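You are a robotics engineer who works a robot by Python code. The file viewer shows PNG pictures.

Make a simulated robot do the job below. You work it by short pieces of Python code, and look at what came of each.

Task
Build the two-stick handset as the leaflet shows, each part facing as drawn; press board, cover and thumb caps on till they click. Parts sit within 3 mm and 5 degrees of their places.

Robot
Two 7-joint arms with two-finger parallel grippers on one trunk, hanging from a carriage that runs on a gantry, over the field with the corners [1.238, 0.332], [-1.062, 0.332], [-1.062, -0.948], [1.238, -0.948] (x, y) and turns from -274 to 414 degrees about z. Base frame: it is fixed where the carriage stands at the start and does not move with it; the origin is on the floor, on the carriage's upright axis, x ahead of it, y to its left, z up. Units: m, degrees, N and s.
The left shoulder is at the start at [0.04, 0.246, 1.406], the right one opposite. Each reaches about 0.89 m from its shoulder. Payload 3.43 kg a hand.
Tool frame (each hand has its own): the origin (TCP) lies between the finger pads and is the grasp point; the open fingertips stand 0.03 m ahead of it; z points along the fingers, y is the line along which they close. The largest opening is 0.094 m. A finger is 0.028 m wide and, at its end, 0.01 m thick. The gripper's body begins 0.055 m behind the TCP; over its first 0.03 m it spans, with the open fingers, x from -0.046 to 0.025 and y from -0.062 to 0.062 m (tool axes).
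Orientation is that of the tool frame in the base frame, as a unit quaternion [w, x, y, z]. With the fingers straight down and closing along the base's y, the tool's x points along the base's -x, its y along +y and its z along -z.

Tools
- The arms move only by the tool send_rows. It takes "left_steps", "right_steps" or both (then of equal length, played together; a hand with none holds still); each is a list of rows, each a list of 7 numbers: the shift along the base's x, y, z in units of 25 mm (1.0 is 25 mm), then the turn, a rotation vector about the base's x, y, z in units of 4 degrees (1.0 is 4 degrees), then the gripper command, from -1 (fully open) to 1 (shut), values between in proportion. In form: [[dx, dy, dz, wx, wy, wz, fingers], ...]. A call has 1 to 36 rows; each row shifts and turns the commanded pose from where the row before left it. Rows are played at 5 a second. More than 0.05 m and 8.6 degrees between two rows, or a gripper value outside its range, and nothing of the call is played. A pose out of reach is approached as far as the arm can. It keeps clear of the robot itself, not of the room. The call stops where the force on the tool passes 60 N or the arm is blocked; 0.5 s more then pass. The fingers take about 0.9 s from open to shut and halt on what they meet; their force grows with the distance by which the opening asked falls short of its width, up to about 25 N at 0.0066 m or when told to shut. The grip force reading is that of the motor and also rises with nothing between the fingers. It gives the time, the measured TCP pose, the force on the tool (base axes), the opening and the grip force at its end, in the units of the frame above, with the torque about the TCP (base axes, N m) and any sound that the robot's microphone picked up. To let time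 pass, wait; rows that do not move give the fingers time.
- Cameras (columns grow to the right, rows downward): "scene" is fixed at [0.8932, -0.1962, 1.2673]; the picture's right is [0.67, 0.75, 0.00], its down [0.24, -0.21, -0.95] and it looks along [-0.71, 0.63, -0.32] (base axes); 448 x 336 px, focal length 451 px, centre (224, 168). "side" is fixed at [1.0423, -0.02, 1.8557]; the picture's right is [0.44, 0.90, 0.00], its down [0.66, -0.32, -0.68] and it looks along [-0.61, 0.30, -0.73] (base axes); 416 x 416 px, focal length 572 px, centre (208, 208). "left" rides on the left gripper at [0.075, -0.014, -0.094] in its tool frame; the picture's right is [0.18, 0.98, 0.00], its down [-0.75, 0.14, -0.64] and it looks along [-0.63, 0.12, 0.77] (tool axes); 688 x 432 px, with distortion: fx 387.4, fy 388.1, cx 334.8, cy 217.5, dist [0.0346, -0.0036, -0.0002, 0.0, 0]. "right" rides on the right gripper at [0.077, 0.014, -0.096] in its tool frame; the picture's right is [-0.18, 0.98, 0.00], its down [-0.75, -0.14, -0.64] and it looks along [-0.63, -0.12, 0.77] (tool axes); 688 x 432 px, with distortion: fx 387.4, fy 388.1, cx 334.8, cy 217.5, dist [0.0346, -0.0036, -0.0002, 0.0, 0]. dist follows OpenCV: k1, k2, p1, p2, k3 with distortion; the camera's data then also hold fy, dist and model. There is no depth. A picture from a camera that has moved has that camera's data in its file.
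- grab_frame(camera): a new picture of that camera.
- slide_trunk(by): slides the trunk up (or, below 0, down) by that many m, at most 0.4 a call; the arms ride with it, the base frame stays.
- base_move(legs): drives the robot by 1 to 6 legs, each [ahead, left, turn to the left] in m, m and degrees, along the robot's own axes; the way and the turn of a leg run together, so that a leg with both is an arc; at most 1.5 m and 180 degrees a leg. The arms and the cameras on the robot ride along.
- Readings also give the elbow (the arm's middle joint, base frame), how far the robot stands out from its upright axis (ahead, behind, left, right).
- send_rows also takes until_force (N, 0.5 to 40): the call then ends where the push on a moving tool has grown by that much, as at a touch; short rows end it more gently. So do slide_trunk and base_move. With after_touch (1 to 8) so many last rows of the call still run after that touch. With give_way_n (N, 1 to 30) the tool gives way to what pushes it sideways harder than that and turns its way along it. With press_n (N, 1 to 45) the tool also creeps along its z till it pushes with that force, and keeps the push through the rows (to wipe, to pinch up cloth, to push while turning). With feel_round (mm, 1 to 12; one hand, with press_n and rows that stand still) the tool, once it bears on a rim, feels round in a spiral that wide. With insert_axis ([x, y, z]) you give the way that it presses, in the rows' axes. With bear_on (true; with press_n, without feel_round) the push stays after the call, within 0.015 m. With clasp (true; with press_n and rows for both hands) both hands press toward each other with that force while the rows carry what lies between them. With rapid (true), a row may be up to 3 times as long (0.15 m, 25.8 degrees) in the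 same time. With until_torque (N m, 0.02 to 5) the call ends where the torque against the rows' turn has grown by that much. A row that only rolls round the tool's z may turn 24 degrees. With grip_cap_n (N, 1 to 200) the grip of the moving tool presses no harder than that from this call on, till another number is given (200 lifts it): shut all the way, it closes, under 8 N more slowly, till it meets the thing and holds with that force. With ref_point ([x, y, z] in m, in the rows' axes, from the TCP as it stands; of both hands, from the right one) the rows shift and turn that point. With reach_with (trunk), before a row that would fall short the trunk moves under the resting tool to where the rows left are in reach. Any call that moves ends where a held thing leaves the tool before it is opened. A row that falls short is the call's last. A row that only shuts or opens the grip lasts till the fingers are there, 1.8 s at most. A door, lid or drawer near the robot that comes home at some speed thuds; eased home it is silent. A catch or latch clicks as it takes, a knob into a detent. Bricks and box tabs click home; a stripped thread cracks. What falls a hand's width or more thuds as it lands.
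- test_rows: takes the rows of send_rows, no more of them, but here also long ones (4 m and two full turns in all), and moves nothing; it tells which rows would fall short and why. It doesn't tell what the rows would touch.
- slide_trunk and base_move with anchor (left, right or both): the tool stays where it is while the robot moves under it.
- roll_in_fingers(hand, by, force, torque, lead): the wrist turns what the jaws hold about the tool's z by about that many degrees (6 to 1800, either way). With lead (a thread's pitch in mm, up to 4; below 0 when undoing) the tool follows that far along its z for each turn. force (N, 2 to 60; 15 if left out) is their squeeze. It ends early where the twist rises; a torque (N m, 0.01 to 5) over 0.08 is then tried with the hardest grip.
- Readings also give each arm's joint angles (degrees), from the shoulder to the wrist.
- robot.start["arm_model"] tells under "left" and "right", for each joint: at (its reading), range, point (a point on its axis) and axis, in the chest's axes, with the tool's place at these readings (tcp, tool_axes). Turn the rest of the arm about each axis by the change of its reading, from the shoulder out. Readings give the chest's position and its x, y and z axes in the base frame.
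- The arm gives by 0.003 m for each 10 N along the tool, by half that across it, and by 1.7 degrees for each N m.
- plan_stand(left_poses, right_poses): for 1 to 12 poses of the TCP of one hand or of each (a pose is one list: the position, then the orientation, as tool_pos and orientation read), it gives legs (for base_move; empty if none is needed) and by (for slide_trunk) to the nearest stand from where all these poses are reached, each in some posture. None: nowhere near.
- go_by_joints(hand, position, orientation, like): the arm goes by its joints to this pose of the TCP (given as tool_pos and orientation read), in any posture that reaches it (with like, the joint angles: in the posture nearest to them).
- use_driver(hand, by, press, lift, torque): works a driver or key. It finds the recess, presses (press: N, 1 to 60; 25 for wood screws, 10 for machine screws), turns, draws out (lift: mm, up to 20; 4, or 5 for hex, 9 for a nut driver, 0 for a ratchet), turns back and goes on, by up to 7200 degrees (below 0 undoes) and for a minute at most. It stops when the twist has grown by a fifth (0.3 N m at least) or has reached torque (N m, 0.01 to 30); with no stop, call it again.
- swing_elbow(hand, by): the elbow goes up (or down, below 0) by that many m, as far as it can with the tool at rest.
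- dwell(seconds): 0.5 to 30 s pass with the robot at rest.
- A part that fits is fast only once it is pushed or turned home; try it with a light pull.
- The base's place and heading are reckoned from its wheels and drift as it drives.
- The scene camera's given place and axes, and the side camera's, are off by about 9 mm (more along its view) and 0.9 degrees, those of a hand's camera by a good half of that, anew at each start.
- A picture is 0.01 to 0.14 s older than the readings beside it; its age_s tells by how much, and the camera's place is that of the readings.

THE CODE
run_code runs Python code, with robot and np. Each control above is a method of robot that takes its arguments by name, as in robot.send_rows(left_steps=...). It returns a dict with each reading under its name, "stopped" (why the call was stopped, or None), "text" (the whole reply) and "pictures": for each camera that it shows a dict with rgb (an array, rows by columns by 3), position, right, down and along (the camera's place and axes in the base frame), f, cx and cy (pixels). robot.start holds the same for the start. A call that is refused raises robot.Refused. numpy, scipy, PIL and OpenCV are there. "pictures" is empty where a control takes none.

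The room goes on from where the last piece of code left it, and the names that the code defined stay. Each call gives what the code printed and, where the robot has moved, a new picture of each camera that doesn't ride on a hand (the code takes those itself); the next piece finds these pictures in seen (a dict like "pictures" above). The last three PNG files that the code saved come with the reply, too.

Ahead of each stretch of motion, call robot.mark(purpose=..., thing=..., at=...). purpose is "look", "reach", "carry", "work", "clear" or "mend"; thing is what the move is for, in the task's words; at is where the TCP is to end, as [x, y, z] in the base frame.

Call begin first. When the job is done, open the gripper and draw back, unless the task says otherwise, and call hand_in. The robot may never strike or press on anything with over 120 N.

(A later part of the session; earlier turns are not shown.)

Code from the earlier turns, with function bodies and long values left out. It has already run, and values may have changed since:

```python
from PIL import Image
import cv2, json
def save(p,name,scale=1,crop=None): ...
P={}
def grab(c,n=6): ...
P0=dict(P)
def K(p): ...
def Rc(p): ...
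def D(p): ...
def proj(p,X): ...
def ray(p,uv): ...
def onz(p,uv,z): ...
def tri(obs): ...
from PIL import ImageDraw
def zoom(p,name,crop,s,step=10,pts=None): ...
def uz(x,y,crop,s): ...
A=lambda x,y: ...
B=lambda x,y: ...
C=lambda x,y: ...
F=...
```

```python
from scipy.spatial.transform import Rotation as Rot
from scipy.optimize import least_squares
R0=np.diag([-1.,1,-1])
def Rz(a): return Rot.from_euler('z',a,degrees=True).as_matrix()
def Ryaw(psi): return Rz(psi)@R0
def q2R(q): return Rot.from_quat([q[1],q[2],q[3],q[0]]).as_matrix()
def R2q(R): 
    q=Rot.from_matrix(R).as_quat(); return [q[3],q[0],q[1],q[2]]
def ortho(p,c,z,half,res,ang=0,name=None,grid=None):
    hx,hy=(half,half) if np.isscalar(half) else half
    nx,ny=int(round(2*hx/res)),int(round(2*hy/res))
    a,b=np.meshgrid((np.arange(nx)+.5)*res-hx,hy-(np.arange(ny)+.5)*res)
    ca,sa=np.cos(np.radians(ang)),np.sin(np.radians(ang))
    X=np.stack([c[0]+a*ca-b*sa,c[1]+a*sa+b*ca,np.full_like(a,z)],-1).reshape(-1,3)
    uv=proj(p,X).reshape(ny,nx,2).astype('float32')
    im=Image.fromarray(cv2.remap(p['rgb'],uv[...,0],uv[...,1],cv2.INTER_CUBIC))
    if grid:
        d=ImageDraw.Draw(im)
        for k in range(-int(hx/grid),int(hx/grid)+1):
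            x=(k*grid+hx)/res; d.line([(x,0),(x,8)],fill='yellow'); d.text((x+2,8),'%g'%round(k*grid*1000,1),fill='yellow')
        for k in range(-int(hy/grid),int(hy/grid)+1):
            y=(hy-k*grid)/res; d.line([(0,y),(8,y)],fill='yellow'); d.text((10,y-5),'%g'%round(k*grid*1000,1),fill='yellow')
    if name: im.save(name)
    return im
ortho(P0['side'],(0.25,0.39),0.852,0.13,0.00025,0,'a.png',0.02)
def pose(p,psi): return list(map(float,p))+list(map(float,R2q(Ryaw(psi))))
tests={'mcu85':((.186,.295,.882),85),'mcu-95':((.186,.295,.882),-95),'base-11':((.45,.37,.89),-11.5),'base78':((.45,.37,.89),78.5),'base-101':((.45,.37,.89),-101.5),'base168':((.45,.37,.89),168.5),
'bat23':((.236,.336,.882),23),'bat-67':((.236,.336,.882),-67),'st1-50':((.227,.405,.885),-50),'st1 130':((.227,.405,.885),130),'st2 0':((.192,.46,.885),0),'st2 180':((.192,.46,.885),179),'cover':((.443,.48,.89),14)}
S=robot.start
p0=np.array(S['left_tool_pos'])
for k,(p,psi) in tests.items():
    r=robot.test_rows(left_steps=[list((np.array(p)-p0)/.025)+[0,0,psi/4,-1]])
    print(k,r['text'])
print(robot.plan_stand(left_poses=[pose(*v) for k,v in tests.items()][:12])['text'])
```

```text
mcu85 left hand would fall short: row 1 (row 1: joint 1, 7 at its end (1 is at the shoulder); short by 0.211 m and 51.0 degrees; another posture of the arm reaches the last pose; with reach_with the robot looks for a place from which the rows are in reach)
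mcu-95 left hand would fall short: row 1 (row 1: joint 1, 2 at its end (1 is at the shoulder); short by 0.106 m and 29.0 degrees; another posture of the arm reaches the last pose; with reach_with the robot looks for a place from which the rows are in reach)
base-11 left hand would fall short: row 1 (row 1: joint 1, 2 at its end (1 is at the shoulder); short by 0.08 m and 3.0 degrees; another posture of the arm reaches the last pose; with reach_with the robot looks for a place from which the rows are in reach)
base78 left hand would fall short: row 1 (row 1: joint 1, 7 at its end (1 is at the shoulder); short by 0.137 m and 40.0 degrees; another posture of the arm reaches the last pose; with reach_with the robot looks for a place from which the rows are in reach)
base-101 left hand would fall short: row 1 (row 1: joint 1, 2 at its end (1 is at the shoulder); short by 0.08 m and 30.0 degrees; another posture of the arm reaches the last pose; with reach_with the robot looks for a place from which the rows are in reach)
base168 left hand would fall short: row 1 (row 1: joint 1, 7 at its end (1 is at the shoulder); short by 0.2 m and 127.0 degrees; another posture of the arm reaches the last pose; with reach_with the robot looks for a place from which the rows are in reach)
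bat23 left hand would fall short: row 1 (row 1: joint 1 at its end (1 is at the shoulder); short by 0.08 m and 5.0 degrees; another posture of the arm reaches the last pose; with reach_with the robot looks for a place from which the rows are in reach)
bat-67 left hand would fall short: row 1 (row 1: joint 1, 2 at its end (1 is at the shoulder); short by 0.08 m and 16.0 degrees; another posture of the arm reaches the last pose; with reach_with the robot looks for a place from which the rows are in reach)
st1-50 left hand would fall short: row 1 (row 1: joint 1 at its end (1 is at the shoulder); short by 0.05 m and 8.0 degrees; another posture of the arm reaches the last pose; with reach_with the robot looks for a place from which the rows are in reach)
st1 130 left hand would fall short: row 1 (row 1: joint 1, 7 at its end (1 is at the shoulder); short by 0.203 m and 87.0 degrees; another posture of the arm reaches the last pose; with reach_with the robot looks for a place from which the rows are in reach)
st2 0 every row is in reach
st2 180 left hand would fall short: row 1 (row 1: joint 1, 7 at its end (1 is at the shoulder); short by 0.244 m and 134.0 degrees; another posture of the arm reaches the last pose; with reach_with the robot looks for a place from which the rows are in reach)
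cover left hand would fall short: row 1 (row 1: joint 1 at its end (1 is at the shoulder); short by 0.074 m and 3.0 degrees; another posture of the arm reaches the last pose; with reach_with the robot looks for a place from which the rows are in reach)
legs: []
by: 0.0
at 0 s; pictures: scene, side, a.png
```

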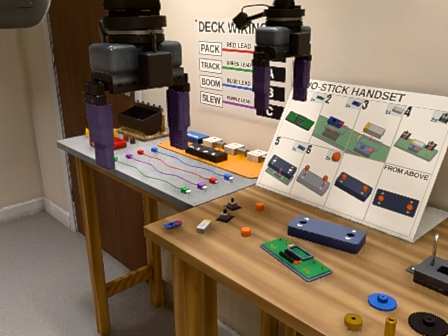

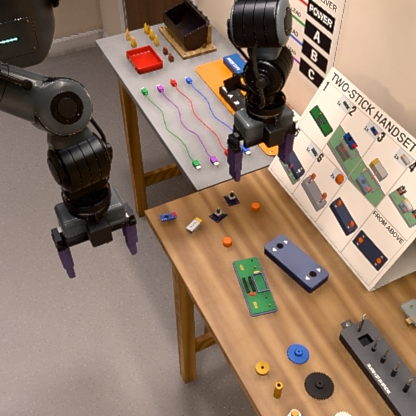

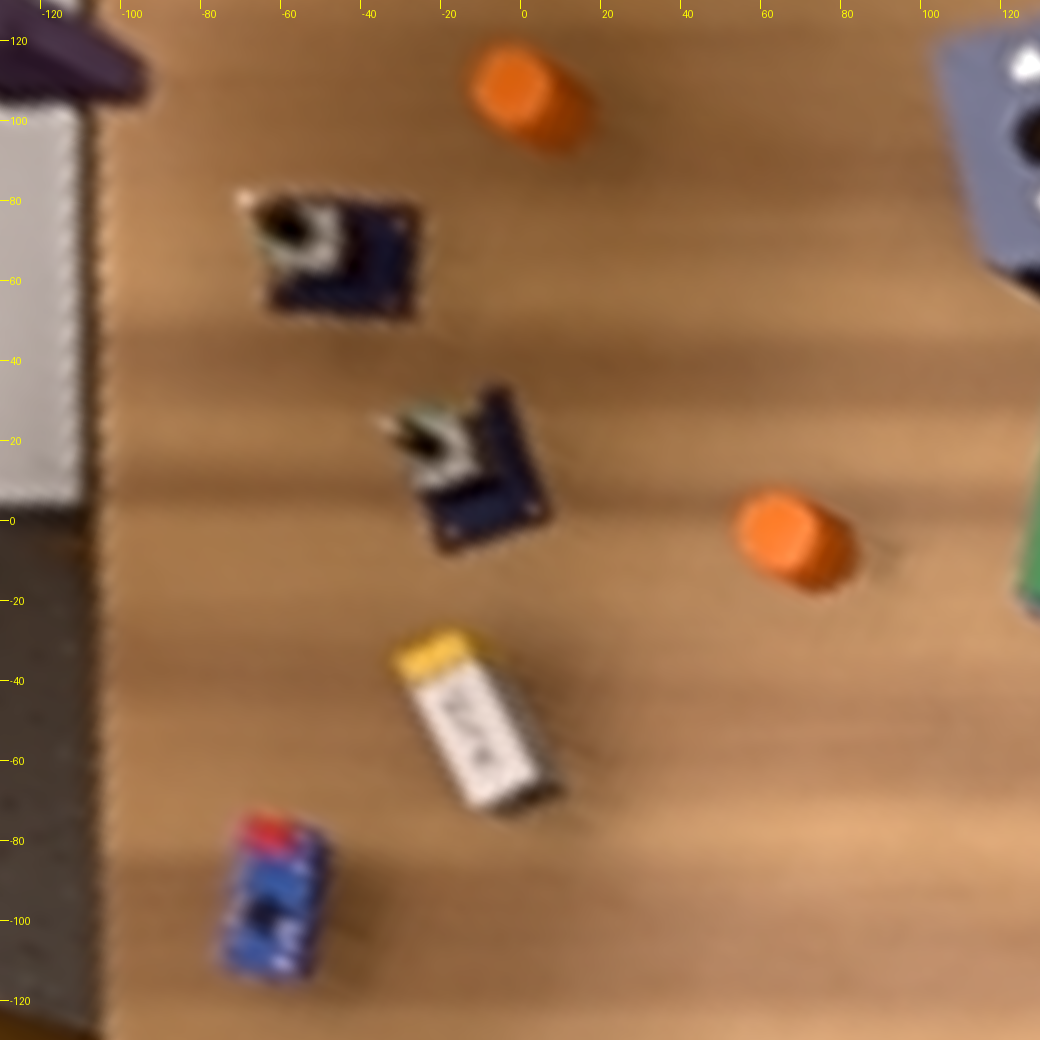

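```python
AM=robot.start['arm_model']
def fk(q,h='left',full=False):
    m=AM[h]; R=np.eye(3); t=np.zeros(3); pts=[];axs=[]
    for i in range(7):
        a=np.array(m['axis'][i]);a=a/np.linalg.norm(a); p=np.array(m['point'][i])
        pts.append(R@p+t); axs.append(R@a)
        Ri=cv2.Rodrigues(a*np.radians(q[i]-m['at'][i]))[0]
        t=R@(p-Ri@p)+t; R=R@Ri
    X=R@np.array(m['tcp'])+t; Rt=R@np.array(m['tool_axes']).T
    return (X,Rt,np.array(pts),np.array(axs)) if full else (X,Rt)
def ik(p,R,q0,h='left',it=60,center=0.15):
    rg=np.array(AM[h]['range']); mid=rg.mean(1); hw=(rg[:,1]-rg[:,0])/2
    q=np.array(q0,float)
    for k in range(it):
        X,Rt,pts,axs=fk(q,h,True)
        e=np.r_[p-X,0.3*cv2.Rodrigues(R@Rt.T)[0].ravel()]
        J=np.r_[np.cross(axs,X-pts).T,0.3*axs.T]
        Jp=J.T@np.linalg.inv(J@J.T+1e-5*np.eye(6))
        s=(q-mid)/hw
        dq=Jp@e+((np.eye(7)-Jp@J)@(-center*s**3*100/hw) if k<it-6 else 0)
        dq=np.degrees(dq); dq*=min(1,15/ (np.abs(dq).max()+1e-9))
        q=np.clip(q+dq,rg[:,0],rg[:,1])
    return q,np.linalg.norm(e),np.min(np.minimum(q-rg[:,0],rg[:,1]-q)),pts[3]
chest=np.array(S['chest position'])
T=[('mcu',(.186,.295,.882),-100),('mcuH',(.186,.295,1.0),-100),('mcuP',(.45,.37,.89),-191.5),('bat',(.236,.336,.882),-154),('batP',(.45,.39,.89),-101.5),('st1',(.227,.405,.885),-253),('st1P',(.40,.39,.89),-101.5),('st2',(.2,.46,.885),-185),('st2P',(.5,.37,.89),-101.5),('cov',(.443,.48,.89),-166),('cap',(.25,.49,.882),-150)]
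rng=np.random.default_rng(0)
for off in (0,180):
  for n,p,psi in T:
    sols=[]
    for q0 in ([0,30,0,90,0,0,0],[0,30,0,90,0,0,120],[0,30,0,90,0,0,-120],S['left_joint angles']):
        q,e,m,el=ik(np.array(p)-chest,Ryaw(psi+off),q0,it=100)
        if e<1e-3: sols.append((m,q,el+chest))
    sols.sort(key=lambda s:-s[0])
    print(n,psi+off,[(round(m),q.round().tolist(),el.round(2).tolist()) for m,q,el in sols[:1]])
```

```text
mcu -100 [(19, [15.0, 69.0, -69.0, 125.0, -53.0, -45.0, 25.0], [0.09, 0.55, 1.27])]
mcuH -100 []
mcuP -191.5 [(23, [61.0, 53.0, -94.0, 83.0, -61.0, -13.0, -75.0], [0.24, 0.5, 1.3])]
bat -154 [(25, [20.0, 71.0, -67.0, 119.0, -55.0, -37.0, -33.0], [0.1, 0.56, 1.28])]
batP -101.5 [(22, [58.0, 55.0, -89.0, 81.0, -62.0, -14.0, 11.0], [0.23, 0.5, 1.29])]
st1 -253 [(28, [13.0, 81.0, -63.0, 116.0, -47.0, -28.0, -142.0], [0.07, 0.57, 1.33])]
st1P -101.5 [(23, [52.0, 61.0, -85.0, 92.0, -61.0, -18.0, 13.0], [0.19, 0.53, 1.29])]
st2 -185 [(30, [-1.0, 88.0, -56.0, 114.0, -37.0, -22.0, -81.0], [0.06, 0.58, 1.37])]
st2P -101.5 [(21, [16.0, 4.0, 22.0, 77.0, -36.0, -94.0, -88.0], [0.16, 0.28, 1.09])]
cov -166 [(24, [56.0, 61.0, -86.0, 74.0, -60.0, -8.0, -65.0], [0.2, 0.53, 1.3])]
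cap -150 [(39, [5.0, 84.0, -52.0, 105.0, -45.0, -17.0, -49.0], [0.06, 0.58, 1.35])]
mcu 80 [(19, [24.0, 70.0, -80.0, 125.0, -51.0, -45.0, -153.0], [0.1, 0.55, 1.28])]
mcuH 80 []
mcuP -11.5 [(20, [57.0, 53.0, -86.0, 83.0, -64.0, -16.0, 103.0], [0.23, 0.5, 1.28])]
bat 26 [(25, [14.0, 70.0, -60.0, 119.0, -57.0, -37.0, 146.0], [0.09, 0.56, 1.28])]
batP 78.5 [(19, [7.0, 4.0, 12.0, 87.0, 27.0, -96.0, 39.0], [0.11, 0.28, 1.08])]
st1 -73 [(28, [8.0, 80.0, -58.0, 116.0, -47.0, -29.0, 38.0], [0.07, 0.57, 1.33])]
st1P 78.5 [(18, [-1.0, 4.0, 13.0, 96.0, 30.0, -97.0, 36.0], [0.07, 0.27, 1.07])]
st2 -5 [(30, [-14.0, 88.0, -41.0, 114.0, -37.0, -22.0, 99.0], [0.05, 0.58, 1.37])]
st2P 78.5 [(21, [15.0, 4.0, 9.0, 78.0, 26.0, -94.0, 43.0], [0.16, 0.28, 1.09])]
cov 14 [(21, [50.0, 60.0, -76.0, 73.0, -63.0, -12.0, 112.0], [0.19, 0.52, 1.29])]
cap 30 [(39, [3.0, 84.0, -50.0, 105.0, -45.0, -17.0, 131.0], [0.06, 0.58, 1.35])]
at 0 s; pictures: none, as the robot has not moved
```

```python
import time
def jobseq(off=0):
    H=0.97
    L=[((.186,.295),-100,1.03),((.45,.37),-191.5,H),((.236,.336),-154,H),((.45,.39),-101.5,H),((.235,.405),-253,H),((.40,.39),-101.5,H),((.205,.455),-185,H),((.5,.37),-101.5,H),((.443,.48),-166,H),((.45,.38),-191.5,H),((.25,.49),-190,H)]
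    out=[]
    for i,((x,y),psi,h) in enumerate(L):
        out+= [((x,y,h),psi+off),((x,y,.882),psi+off),((x,y,H),psi+off)]
    return out
def teststand(h,sx,sy,hd,dz,off):
    p=np.array(S[h+'_tool_pos']);a=0;rows=[]
    for X,psi in jobseq(off):
        Xr=Rz(-hd)@(np.array(X)-[sx,sy,dz]); pr=psi-hd
        d=pr-a
        if abs(d)>170:
            rows+= [list((Xr-p)/.05)+[0,0,d/8,-1]]*2
        else: rows.append(list((Xr-p)/.025)+[0,0,d/4,-1])
        p=Xr;a=pr
    try: return robot.test_rows(**{h+'_steps':rows})['text']
    except robot.Refused as e: return 'REF '+str(e)
for args in [('left',0,0,0,-0.15,0),('left',-.15,0,0,-0.15,0),('left',-.15,0,0,-0.22,0),('left',0.5,-.05,90,-0.15,0),('left',0.5,-.05,90,-0.15,180),('right',0.2,-.05,90,-0.15,360),('right',0.2,-.05,90,0,360),('right',0.1,0,60,-0.1,360)]:
    t=time.time(); print(args,teststand(*args)[:400],round(time.time()-t,1))
```

```text
('left', 0, 0, 0, -0.15, 0) REF row 31 goes too far 0.1
('left', -0.15, 0, 0, -0.15, 0) REF row 31 goes too far 0.1
('left', -0.15, 0, 0, -0.22, 0) REF row 31 goes too far 0.1
('left', 0.5, -0.05, 90, -0.15, 0) REF row 33 goes too far 0.1
('left', 0.5, -0.05, 90, -0.15, 180) REF row 32 goes too far 0.1
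('right', 0.2, -0.05, 90, -0.15, 360) REF row 31 goes too far 0.1
('right', 0.2, -0.05, 90, 0, 360) REF row 31 goes too far 0.1
('right', 0.1, 0, 60, -0.1, 360) REF row 32 goes too far 0.1
at 0 s; pictures: scene, side
```

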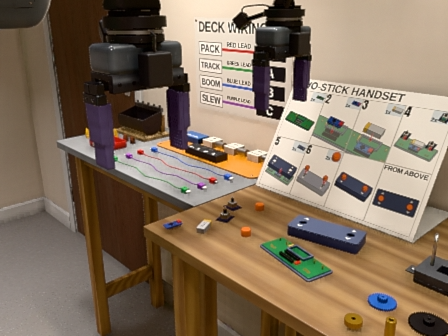

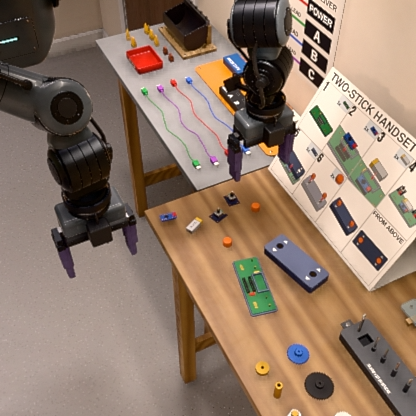

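```python
_js=jobseq
def jobseq(off=0): return _js(off)[:26]
for args in [('left',0,0,0,-0.15,0),('left',-.15,0,0,-0.15,0),('left',-.15,0,0,-0.22,0),('left',0.5,-.05,90,-0.15,0),('left',0.5,-.05,90,-0.15,180),('right',0.2,-.05,90,-0.15,360),('right',0.2,-.05,90,0,0),('right',0.2,-.05,90,0,180),('right',0.2,-.05,90,-.15,180),('right',0.1,0,60,-0.1,0)]:
    t=time.time(); print(args,teststand(*args)[:400],round(time.time()-t,1))
```

```text
('left', 0, 0, 0, -0.15, 0) left hand would fall short: row 1, 2, 3, 4, 7, 8, 9, 10 (row 1: joint 4, 5 at its end (1 is at the shoulder); short by 0.113 m and 48.0 degrees; another posture of the arm reaches the last pose; with reach_with the robot looks for a place from which the rows are in reach) 2.1
('left', -0.15, 0, 0, -0.15, 0) left hand would fall short: row 4, 5, 6, 10, 11, 12, 17, 22, 23, 24, 25, 26 (row 4: joint 1, 2 at its end (1 is at the shoulder); short by 0.01 m and 3.0 degrees; another posture of the arm reaches the last pose; with reach_with the robot looks for a place from which the rows are in reach) 1.0
('left', -0.15, 0, 0, -0.22, 0) left hand would fall short: row 5, 11, 22, 23, 24, 25 (row 5: joint 1, 2 at its end (1 is at the shoulder); short by 0.044 m and 0.0 degrees; another posture of the arm reaches the last pose; with reach_with the robot looks for a place from which the rows are in reach) 1.2
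('left', 0.5, -0.05, 90, -0.15, 0) left hand would fall short: row 5, 6, 7, 8, 11, 12, 13, 14, 15, 16, 17, 18, 19, 20, 21, 23, 24, 25, 26, 27 (row 5: joint 1, 2 at its end (1 is at the shoulder); short by 0.114 m and 38.0 degrees; the last pose is in reach with the trunk moved by -0.45 m; with reach_with the robot looks for a place from which the rows are in reach) 2.4
('left', 0.5, -0.05, 90, -0.15, 180) left hand would fall short: row 4, 5, 6, 7, 10, 11, 12, 13, 16, 17, 18, 19, 20, 22, 23, 24, 25, 26 (row 4: joint 1, 2 at its end (1 is at the shoulder); short by 0.114 m and 37.0 degrees; the last pose is in reach with the trunk moved by -0.45 m; with reach_with the robot looks for a place from which the rows are in reach) 1.3
('right', 0.2, -0.05, 90, -0.15, 360) right hand would fall short: row 1, 2, 3, 4, 5, 6, 7, 8, 9, 10, 11, 12, 13, 14, 15, 16, 17, 18, 19, 20, 21, 22, 23, 24, 25, 26 (row 1: the arm would meet the robot's body; short by 0.117 m and 148.0 degrees; another posture of the arm reaches the last pose; with reach_with the robot looks for a place from which the rows are in reach) 2.9
('right', 0.2, -0.05, 90, 0, 0) every row is in reach 0.6
('right', 0.2, -0.05, 90, 0, 180) right hand would fall short: row 10, 11, 12, 13, 16, 17, 18, 22, 23, 24, 25 (row 10: joint 3, 7 at its end (1 is at the shoulder); short by 0.043 m and 11.0 degrees; another posture of the arm reaches the last pose; with reach_with the robot looks for a place from which the rows are in reach) 1.5
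('right', 0.2, -0.05, 90, -0.15, 180) right hand would fall short: row 10, 11, 12, 13, 16, 17, 18, 22, 23, 24, 25 (row 10: joint 3, 7 at its end (1 is at the shoulder); short by 0.031 m and 8.0 degrees; another posture of the arm reaches the last pose; with reach_with the robot looks for a place from which the rows are in reach) 1.5
('right', 0.1, 0, 60, -0.1, 0) every row is in reach 0.7
at 0 s; pictures: scene, side
```

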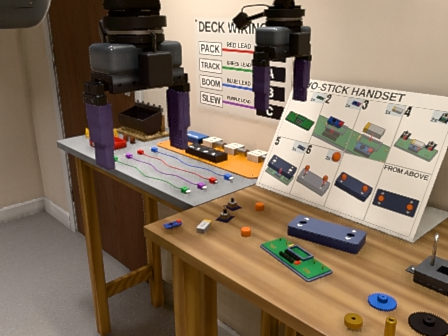

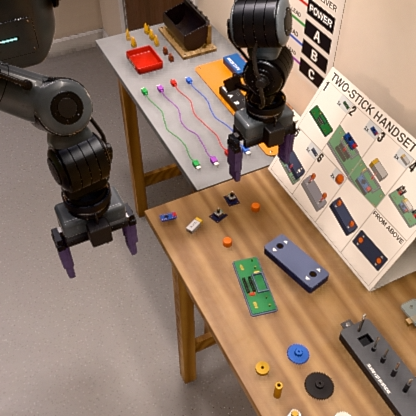

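```python
def jobseq(off=0):
    H=0.97
    L=[((.186,.295),88,1.03),((.45,.37),-11.5,H),((.236,.336),-154,H),((.45,.39),-101.5,H),((.235,.405),-258,H),((.40,.39),-101.5,H),((.195,.465),-185,H),((.5,.37),-101.5,H),((.443,.48),-166,H)]
    out=[]
    for i,((x,y),psi,h) in enumerate(L):
        out+= [((x,y,h),psi+off),((x,y,.875),psi+off),((x,y,H),psi+off)]
    return out[:26]
_js2=jobseq
for n in (26,20):
  jobseq=lambda off:_js2(off)[:n]
  for args in [('right',0.2,-.05,90,0,0),('right',0.2,-.08,90,0,0),('right',0.17,-.07,90,0,0),('right',0.17,-.1,90,0,0),('right',0.17,-.04,90,0,0)]:
    print(args,teststand(*args)[:300])
a=ortho(P0['left'],(0.447,0.385),0.857,(0.085,0.04),0.000125,-11.5,None,0.01)
b=ortho(P0['left'],(0.443,0.48),0.877,(0.085,0.04),0.000125,14,None,0.01)
im=Image.new('RGB',(a.width,a.height*2));im.paste(a,(0,0));im.paste(b,(0,a.height));im.save('a.png')
im=Image.fromarray(P0['left']['rgb']).crop((545,215,688,385));im=im.resize((im.width*8,im.height*8),Image.BICUBIC).rotate(120,expand=False,resample=Image.BICUBIC);im.save('b.png')
```

```text
('right', 0.2, -0.05, 90, 0, 0) every row is in reach
('right', 0.2, -0.08, 90, 0, 0) every row is in reach
('right', 0.17, -0.07, 90, 0, 0) every row is in reach
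('right', 0.17, -0.1, 90, 0, 0) every row is in reach
('right', 0.17, -0.04, 90, 0, 0) every row is in reach
('right', 0.2, -0.05, 90, 0, 0) every row is in reach
('right', 0.2, -0.08, 90, 0, 0) every row is in reach
('right', 0.17, -0.07, 90, 0, 0) every row is in reach
('right', 0.17, -0.1, 90, 0, 0) every row is in reach
('right', 0.17, -0.04, 90, 0, 0) every row is in reach
at 0 s; pictures: scene, side, a.png, b.png
```

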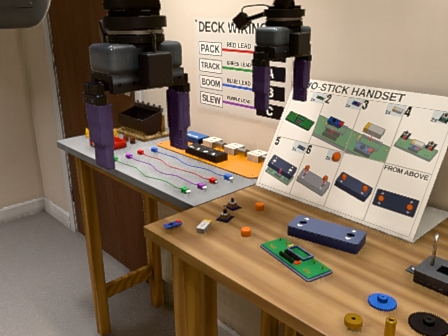

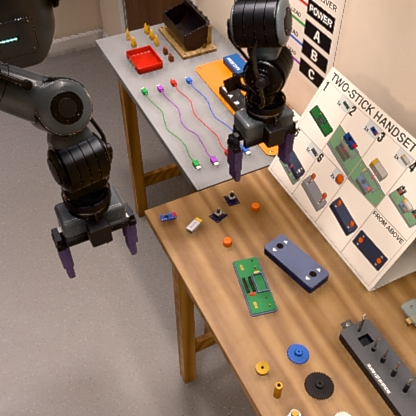

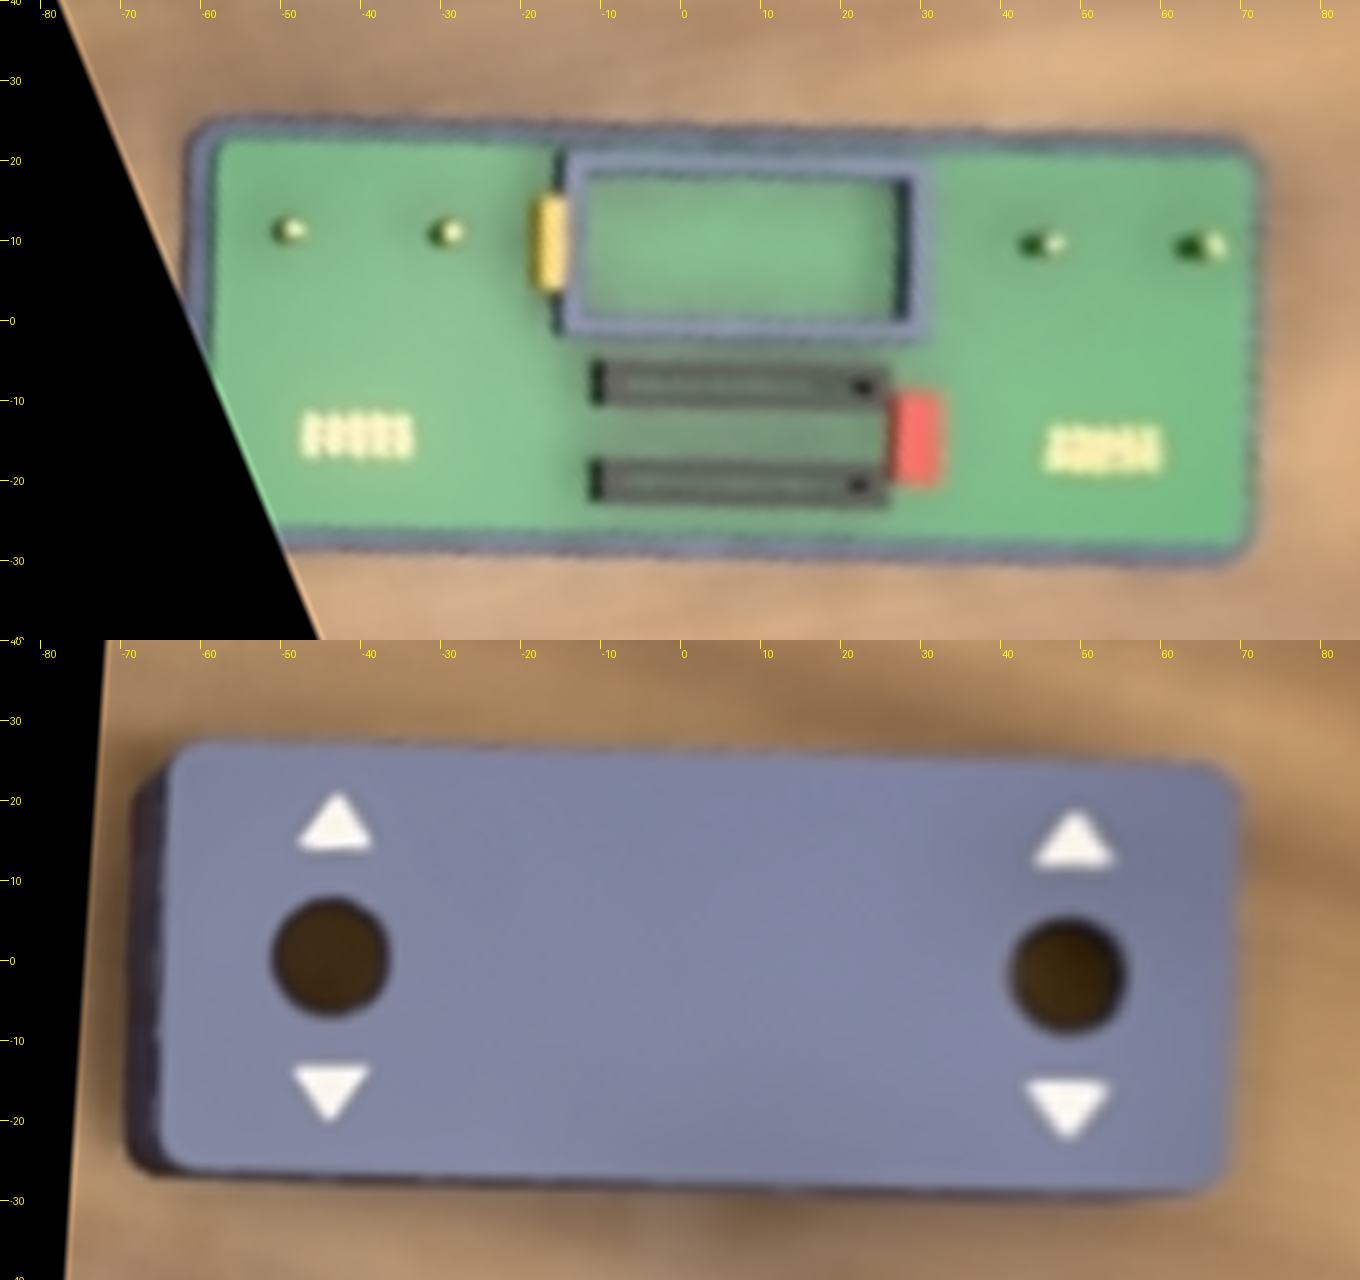

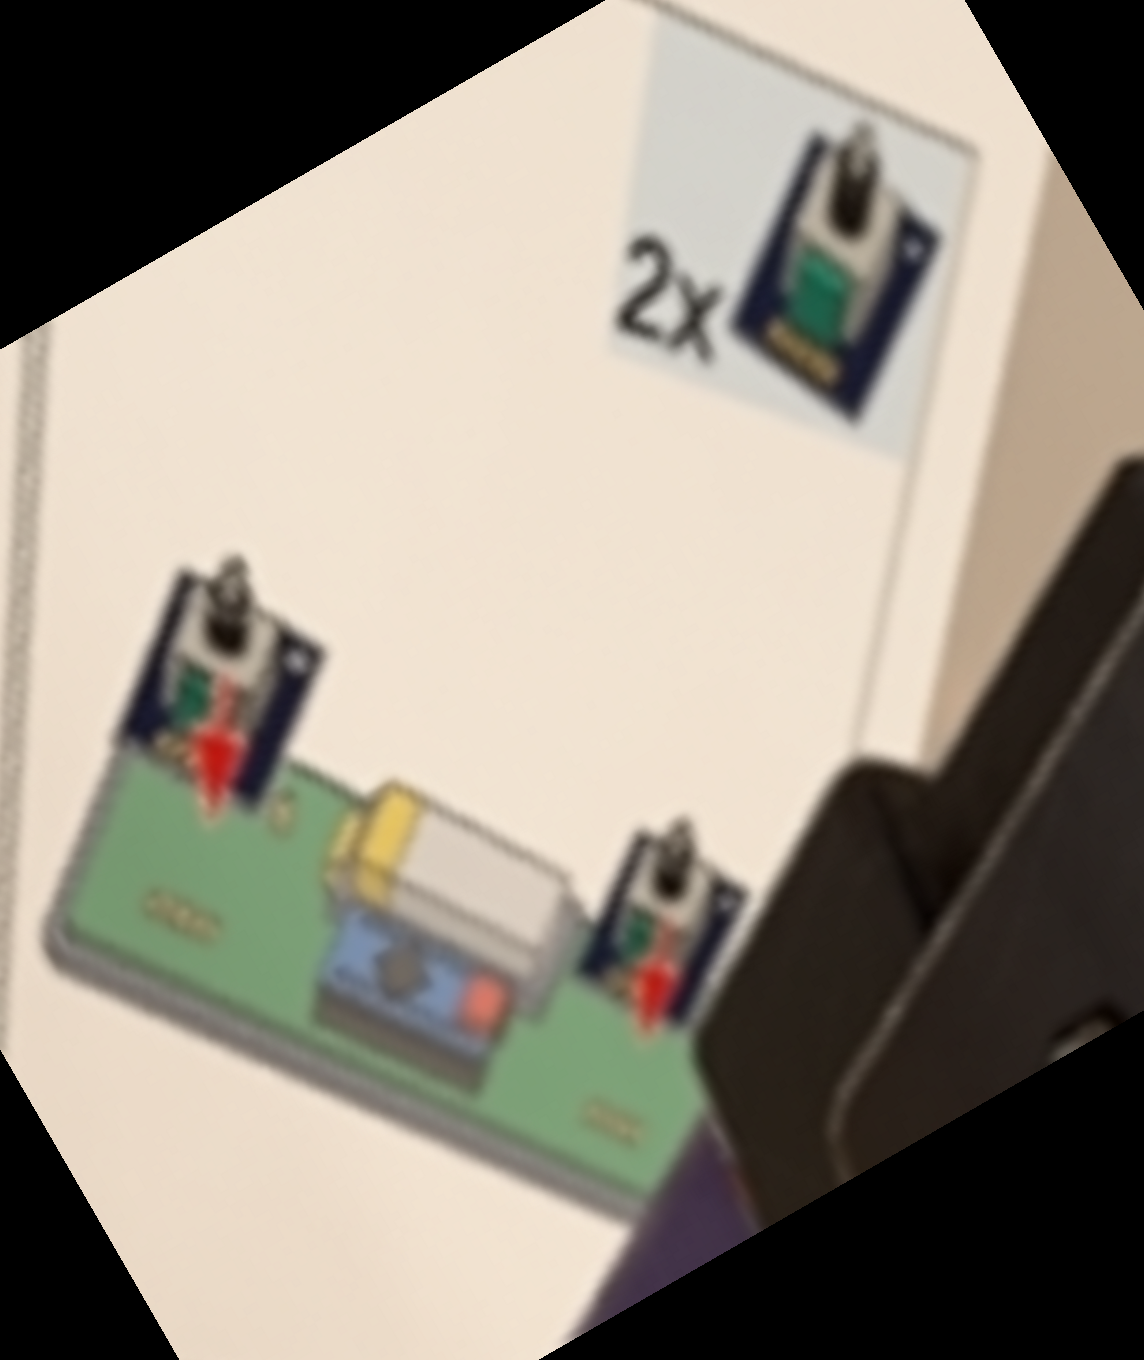

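```python
robot.mark(purpose='reach',thing='board',at=[0.125,0.378,1.14])
r=robot.base_move(legs=[[0.094,-0.22,90]])
print(r['text'])
V=[]
def shot(n=8,cam='right'):
    rs=[robot.grab_frame(camera=cam) for _ in range(n)]
    ps=[x['pictures'][cam] for x in rs]
    p=dict(ps[-1]); p['rgbf']=np.mean([q['rgb'].astype('float32') for q in ps],0); p['rgb']=p['rgbf'].round().astype('uint8')
    p['same']=bool((ps[0]['rgb']==ps[-1]['rgb']).all())
    p['keys']=list(rs[-1].keys())
    return p
p=shot(); print(p['same'],p['keys'],p['position'])
p['tcp']=np.array(r['right_tool_pos']);p['R']=q2R(r['right_orientation']);V.append(p)
print(p['R'].T@(p['position']-p['tcp']), p['R'].T@Rc(p))
print(q2R(S['right_orientation']).T@(P0['right']['position']-S['right_tool_pos']), q2R(S['right_orientation']).T@Rc(P0['right']))
save(p,'a.png',2)
```

```text
t: 4.2
left_tool_pos: [-0.2047, 0.3112, 1.1432]
left_orientation: [0.0, -0.7, 0.714, 0.0]
left_contact_force: [0.1, 0.5, -1.0]
left_moment: [0.01, 0.02, -0.01]
left_opening: 0.0941
left_gripper_force: 0.1
left_joint angles: [-31.4, 121.1, 14.3, 120.0, -59.1, 12.7, 136.0]
left_elbow: [-0.3254, 0.0912, 1.5481]
right_tool_pos: [0.1327, 0.3736, 1.1399]
right_orientation: [0.0, -0.701, 0.713, -0.001]
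right_contact_force: [1.0, 0.7, 0.0]
right_moment: [-0.02, 0.01, 0.01]
right_opening: 0.0942
right_gripper_force: 0.1
right_joint angles: [117.2, -9.8, -125.2, 87.3, -50.9, 28.5, -171.4]
right_elbow: [0.3686, 0.253, 1.5413]
trunk travel left (down, up): [-0.719, 0.062]
robot x, y, heading: [0.1996, -0.0847, 88.9]
stands out: [0.503, 0.094, 0.617, 0.312]
chest position: [0.2018, -0.0832, 1.4059]
chest axes: [[0.0186, 0.9998, 0.0], [-0.9998, 0.0186, 0.0001], [0.0001, 0.0, 1.0]]
cut short: leg 1
False ['stopped', 'text', 'taken', 'pictures'] [0.1177 0.2989 1.2356]
[ 0.0751  0.0136 -0.0956] [[-0.1856 -0.7524 -0.6321]
 [ 0.9826 -0.1433 -0.118 ]
 [-0.0018 -0.643   0.7659]]
[ 0.0778  0.0147 -0.0961] [[-0.182  -0.7541 -0.631 ]
 [ 0.9833 -0.1401 -0.1162]
 [-0.0008 -0.6416  0.7671]]
at 4 s; pictures: scene, side, a.png
```

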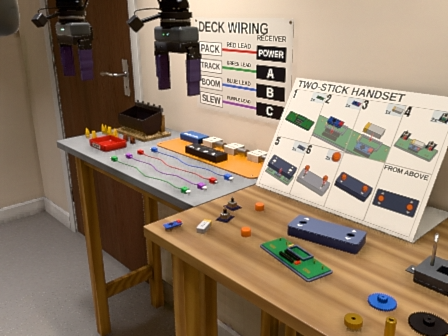

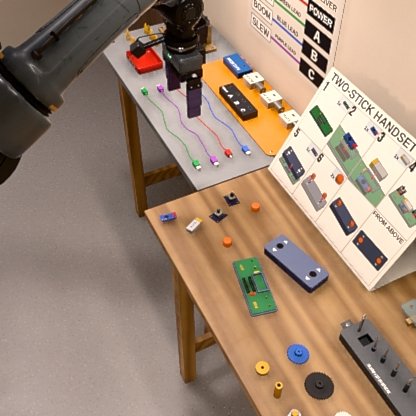

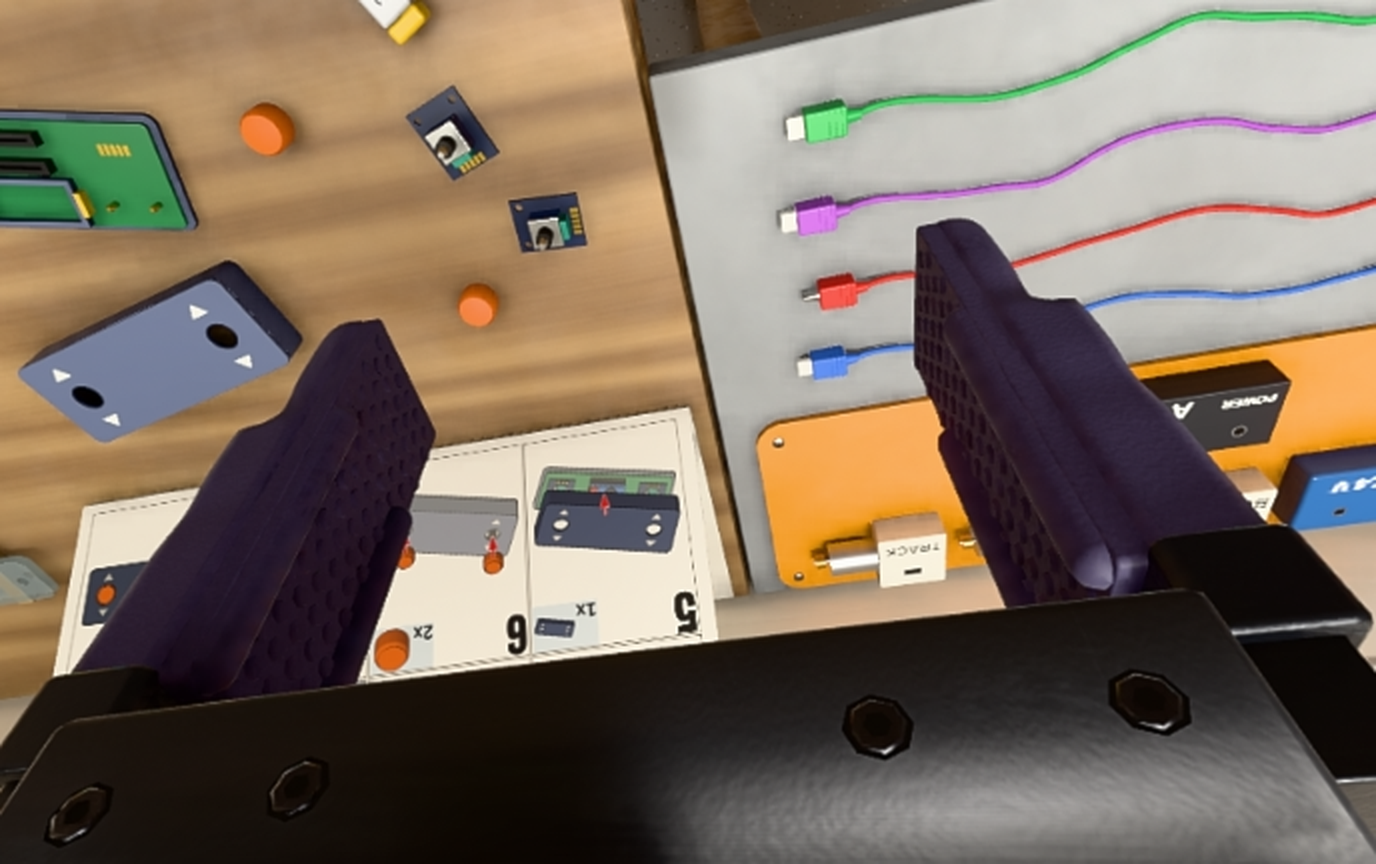

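```python
cmd={'p':np.array(r['right_tool_pos']),'R':Ryaw(89.0),'w':0.094}
LOG=[]; last=r
V[0]['cmd']=(cmd['p'].copy(),cmd['R'].copy()); V[0]['r']=r
def gcmd(w): return float(np.clip(1-2*w/0.094,-1,1))
def yaw_of(R): return np.degrees(np.arctan2(-R[1,0],-R[0,0]))
def mkrows(ps,Rs,ws):
    rows=[];p=cmd['p'];R=cmd['R']
    for a,b,w in zip(ps,Rs,ws):
        rows.append([*map(float,(a-p)/.025),*map(float,Rot.from_matrix(b@R.T).as_rotvec(degrees=True)/4),gcmd(w)]);p=a;R=b
    return rows
def brief(r):
    std={'stopped','text','t','pictures','trunk travel left (down, up)','robot x, y, heading','stands out','chest position','chest axes'}
    ex={k:v for k,v in r.items() if k not in std and not (k.startswith('left_')) and k not in ('right_tool_pos','right_orientation','right_contact_force','right_moment','right_opening','right_gripper_force','right_joint angles','right_elbow')}
    R=q2R(r['right_orientation'])
    print('t',r['t'],'stop',r['stopped'],'pos',r['right_tool_pos'],'cmd',cmd['p'],'yaw %.2f'%yaw_of(R),'tilt',np.degrees(R[:2,2]).round(2),'F',r['right_contact_force'],'M',r['right_moment'],'open',r['right_opening'],'grip',r['right_gripper_force'],'q',r['right_joint angles'],'chest',r['chest position'][2],ex)
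def play(rows,**kw):
    global last
    r=robot.send_rows(right_steps=rows,**kw); last=r
    for x in rows:
        cmd['p']=cmd['p']+np.array(x[:3])*.025; cmd['R']=Rot.from_rotvec(np.array(x[3:6])*4,degrees=True).as_matrix()@cmd['R']
    cmd['w']=(1-rows[-1][6])*.047
    LOG.append((cmd['p'].copy(),cmd['R'].copy(),{k:v for k,v in r.items() if k!='pictures'},kw))
    brief(r); return r
def ease(n):
    t=np.arange(1,n+1)/n; return t*t*(3-2*t)
def path(p,R=None,w=None,via=(),v=0.032,om=8.0,n=None,hold=0):
    p=np.array(p,float); R=cmd['R'] if R is None else (Ryaw(R) if np.isscalar(R) else R); w=cmd['w'] if w is None else w
    cp=np.array([cmd['p'],*via,p],float); from scipy.special import comb
    tt=np.linspace(0,1,400); m=len(cp)-1
    cur=sum(comb(m,i)*((1-tt)**(m-i)*tt**i)[:,None]*cp[i] for i in range(m+1))
    sl=np.r_[0,np.cumsum(np.linalg.norm(np.diff(cur,axis=0),axis=1))]; L=sl[-1]
    rv=Rot.from_matrix(R@cmd['R'].T).as_rotvec(); ang=np.degrees(np.linalg.norm(rv))
    lead=3 if len(via) else 0
    if n is None: n=int(max(2,np.ceil(1.5*L/v),np.ceil(1.25*ang/om)+lead,np.ceil(np.sqrt(L/0.003))))
    s=ease(n); ps=np.stack([np.interp(s*L,sl,cur[:,k]) for k in range(3)],1) if L>1e-9 else np.tile(p,(n,1))
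    k=n-lead; tm=(np.arange(k)+.5)/k; vel=np.minimum(1,np.minimum(tm,1-tm)/0.2); sr=np.r_[np.zeros(lead),np.cumsum(vel)/vel.sum()]
    Rs=[Rot.from_rotvec(rv*x).as_matrix()@cmd['R'] for x in sr]
    ws=[cmd['w']]*lead+[w]*k
    return mkrows(ps,Rs,ws)+[[0,0,0,0,0,0,gcmd(w)]]*hold
def go(*a,kw={},**k): return play(path(*a,**k),**kw)
def look(name='a.png',n=8):
    p=shot(n); p['tcp']=np.array(last['right_tool_pos']);p['R']=q2R(last['right_orientation']);p['cmd']=(cmd['p'].copy(),cmd['R'].copy());p['r']={k:v for k,v in last.items() if k!='pictures'}
    V.append(p); print('view',len(V)-1,'cam in tool',p['R'].T@(p['position']-p['tcp']))
    if name: save(p,name,2)
    return p
robot.mark(purpose='reach',thing='board',at=[0.188,0.292,1.01])
rows=path((0.188,0.292,1.01),82,hold=1)
print(robot.test_rows(right_steps=rows)['text'])
play(rows); p=look()
```

```text
every row is in reach
t 6.2 stop None pos [0.1888, 0.2931, 1.0107] cmd [0.188 0.292 1.01 ] yaw 81.97 tilt [-0.08  0.09] F [0.2, -0.4, 0.2] M [-0.01, -0.02, -0.01] open 0.0942 grip 0.1 q [104.5, -5.1, -130.9, 102.6, -46.2, 5.8, -158.4] chest 1.4059 {"right joints allow a turn about the tool's z of": [340.0, -20.0]}
view 1 cam in tool [ 0.0772  0.0145 -0.0949]
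at 6 s; pictures: scene, side, a.png
```

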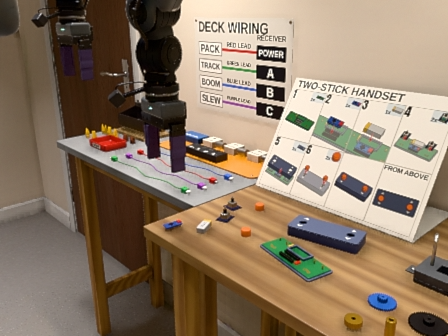

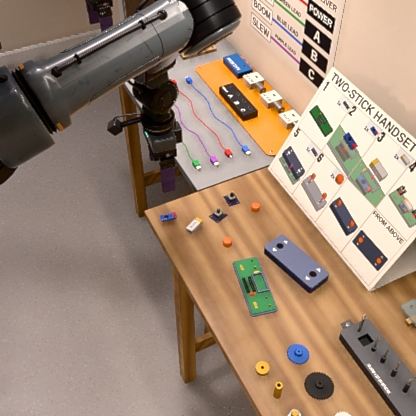

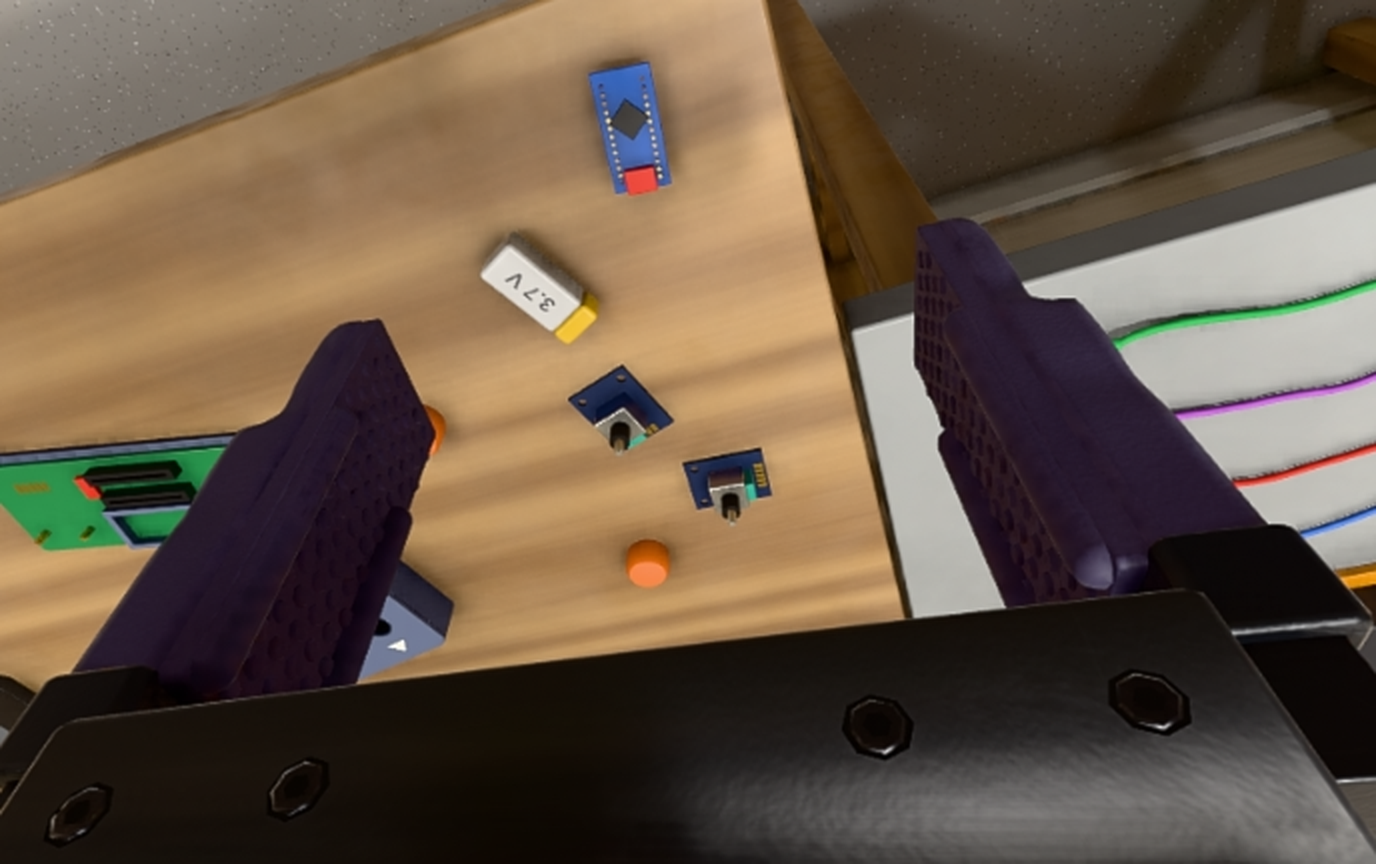

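```python
def multi(items,name,s=10,cols=3,step=5):
    ims=[]
    for it in items:
        p,crop=it[:2]; zoom(p,'/tmp/_z.bmp',crop,s,step,it[2] if len(it)>2 else None); ims.append(Image.open('/tmp/_z.bmp').copy())
    w=max(i.width for i in ims);h=max(i.height for i in ims)
    im=Image.new('RGB',(w*cols,h*((len(ims)+cols-1)//cols)))
    for k,i in enumerate(ims): im.paste(i,(k%cols*w,k//cols*h))
    im.save(name)
def gam(p,g=0.55):
    q=dict(p); q['rgb']=(255*(p.get('rgbf',p['rgb'])/255.)**g).astype('uint8'); return q
multi([(gam(V[1]),(160,150,230,250)),(gam(V[1]),(440,100,510,200))],'a.png',10,2)
zoom(V[1],'b.png',(230,20,400,275),6)
zoom(V[0],'c.png',(110,0,310,175),7)
```

```text
at 6 s; pictures: a.png, b.png, c.png
```

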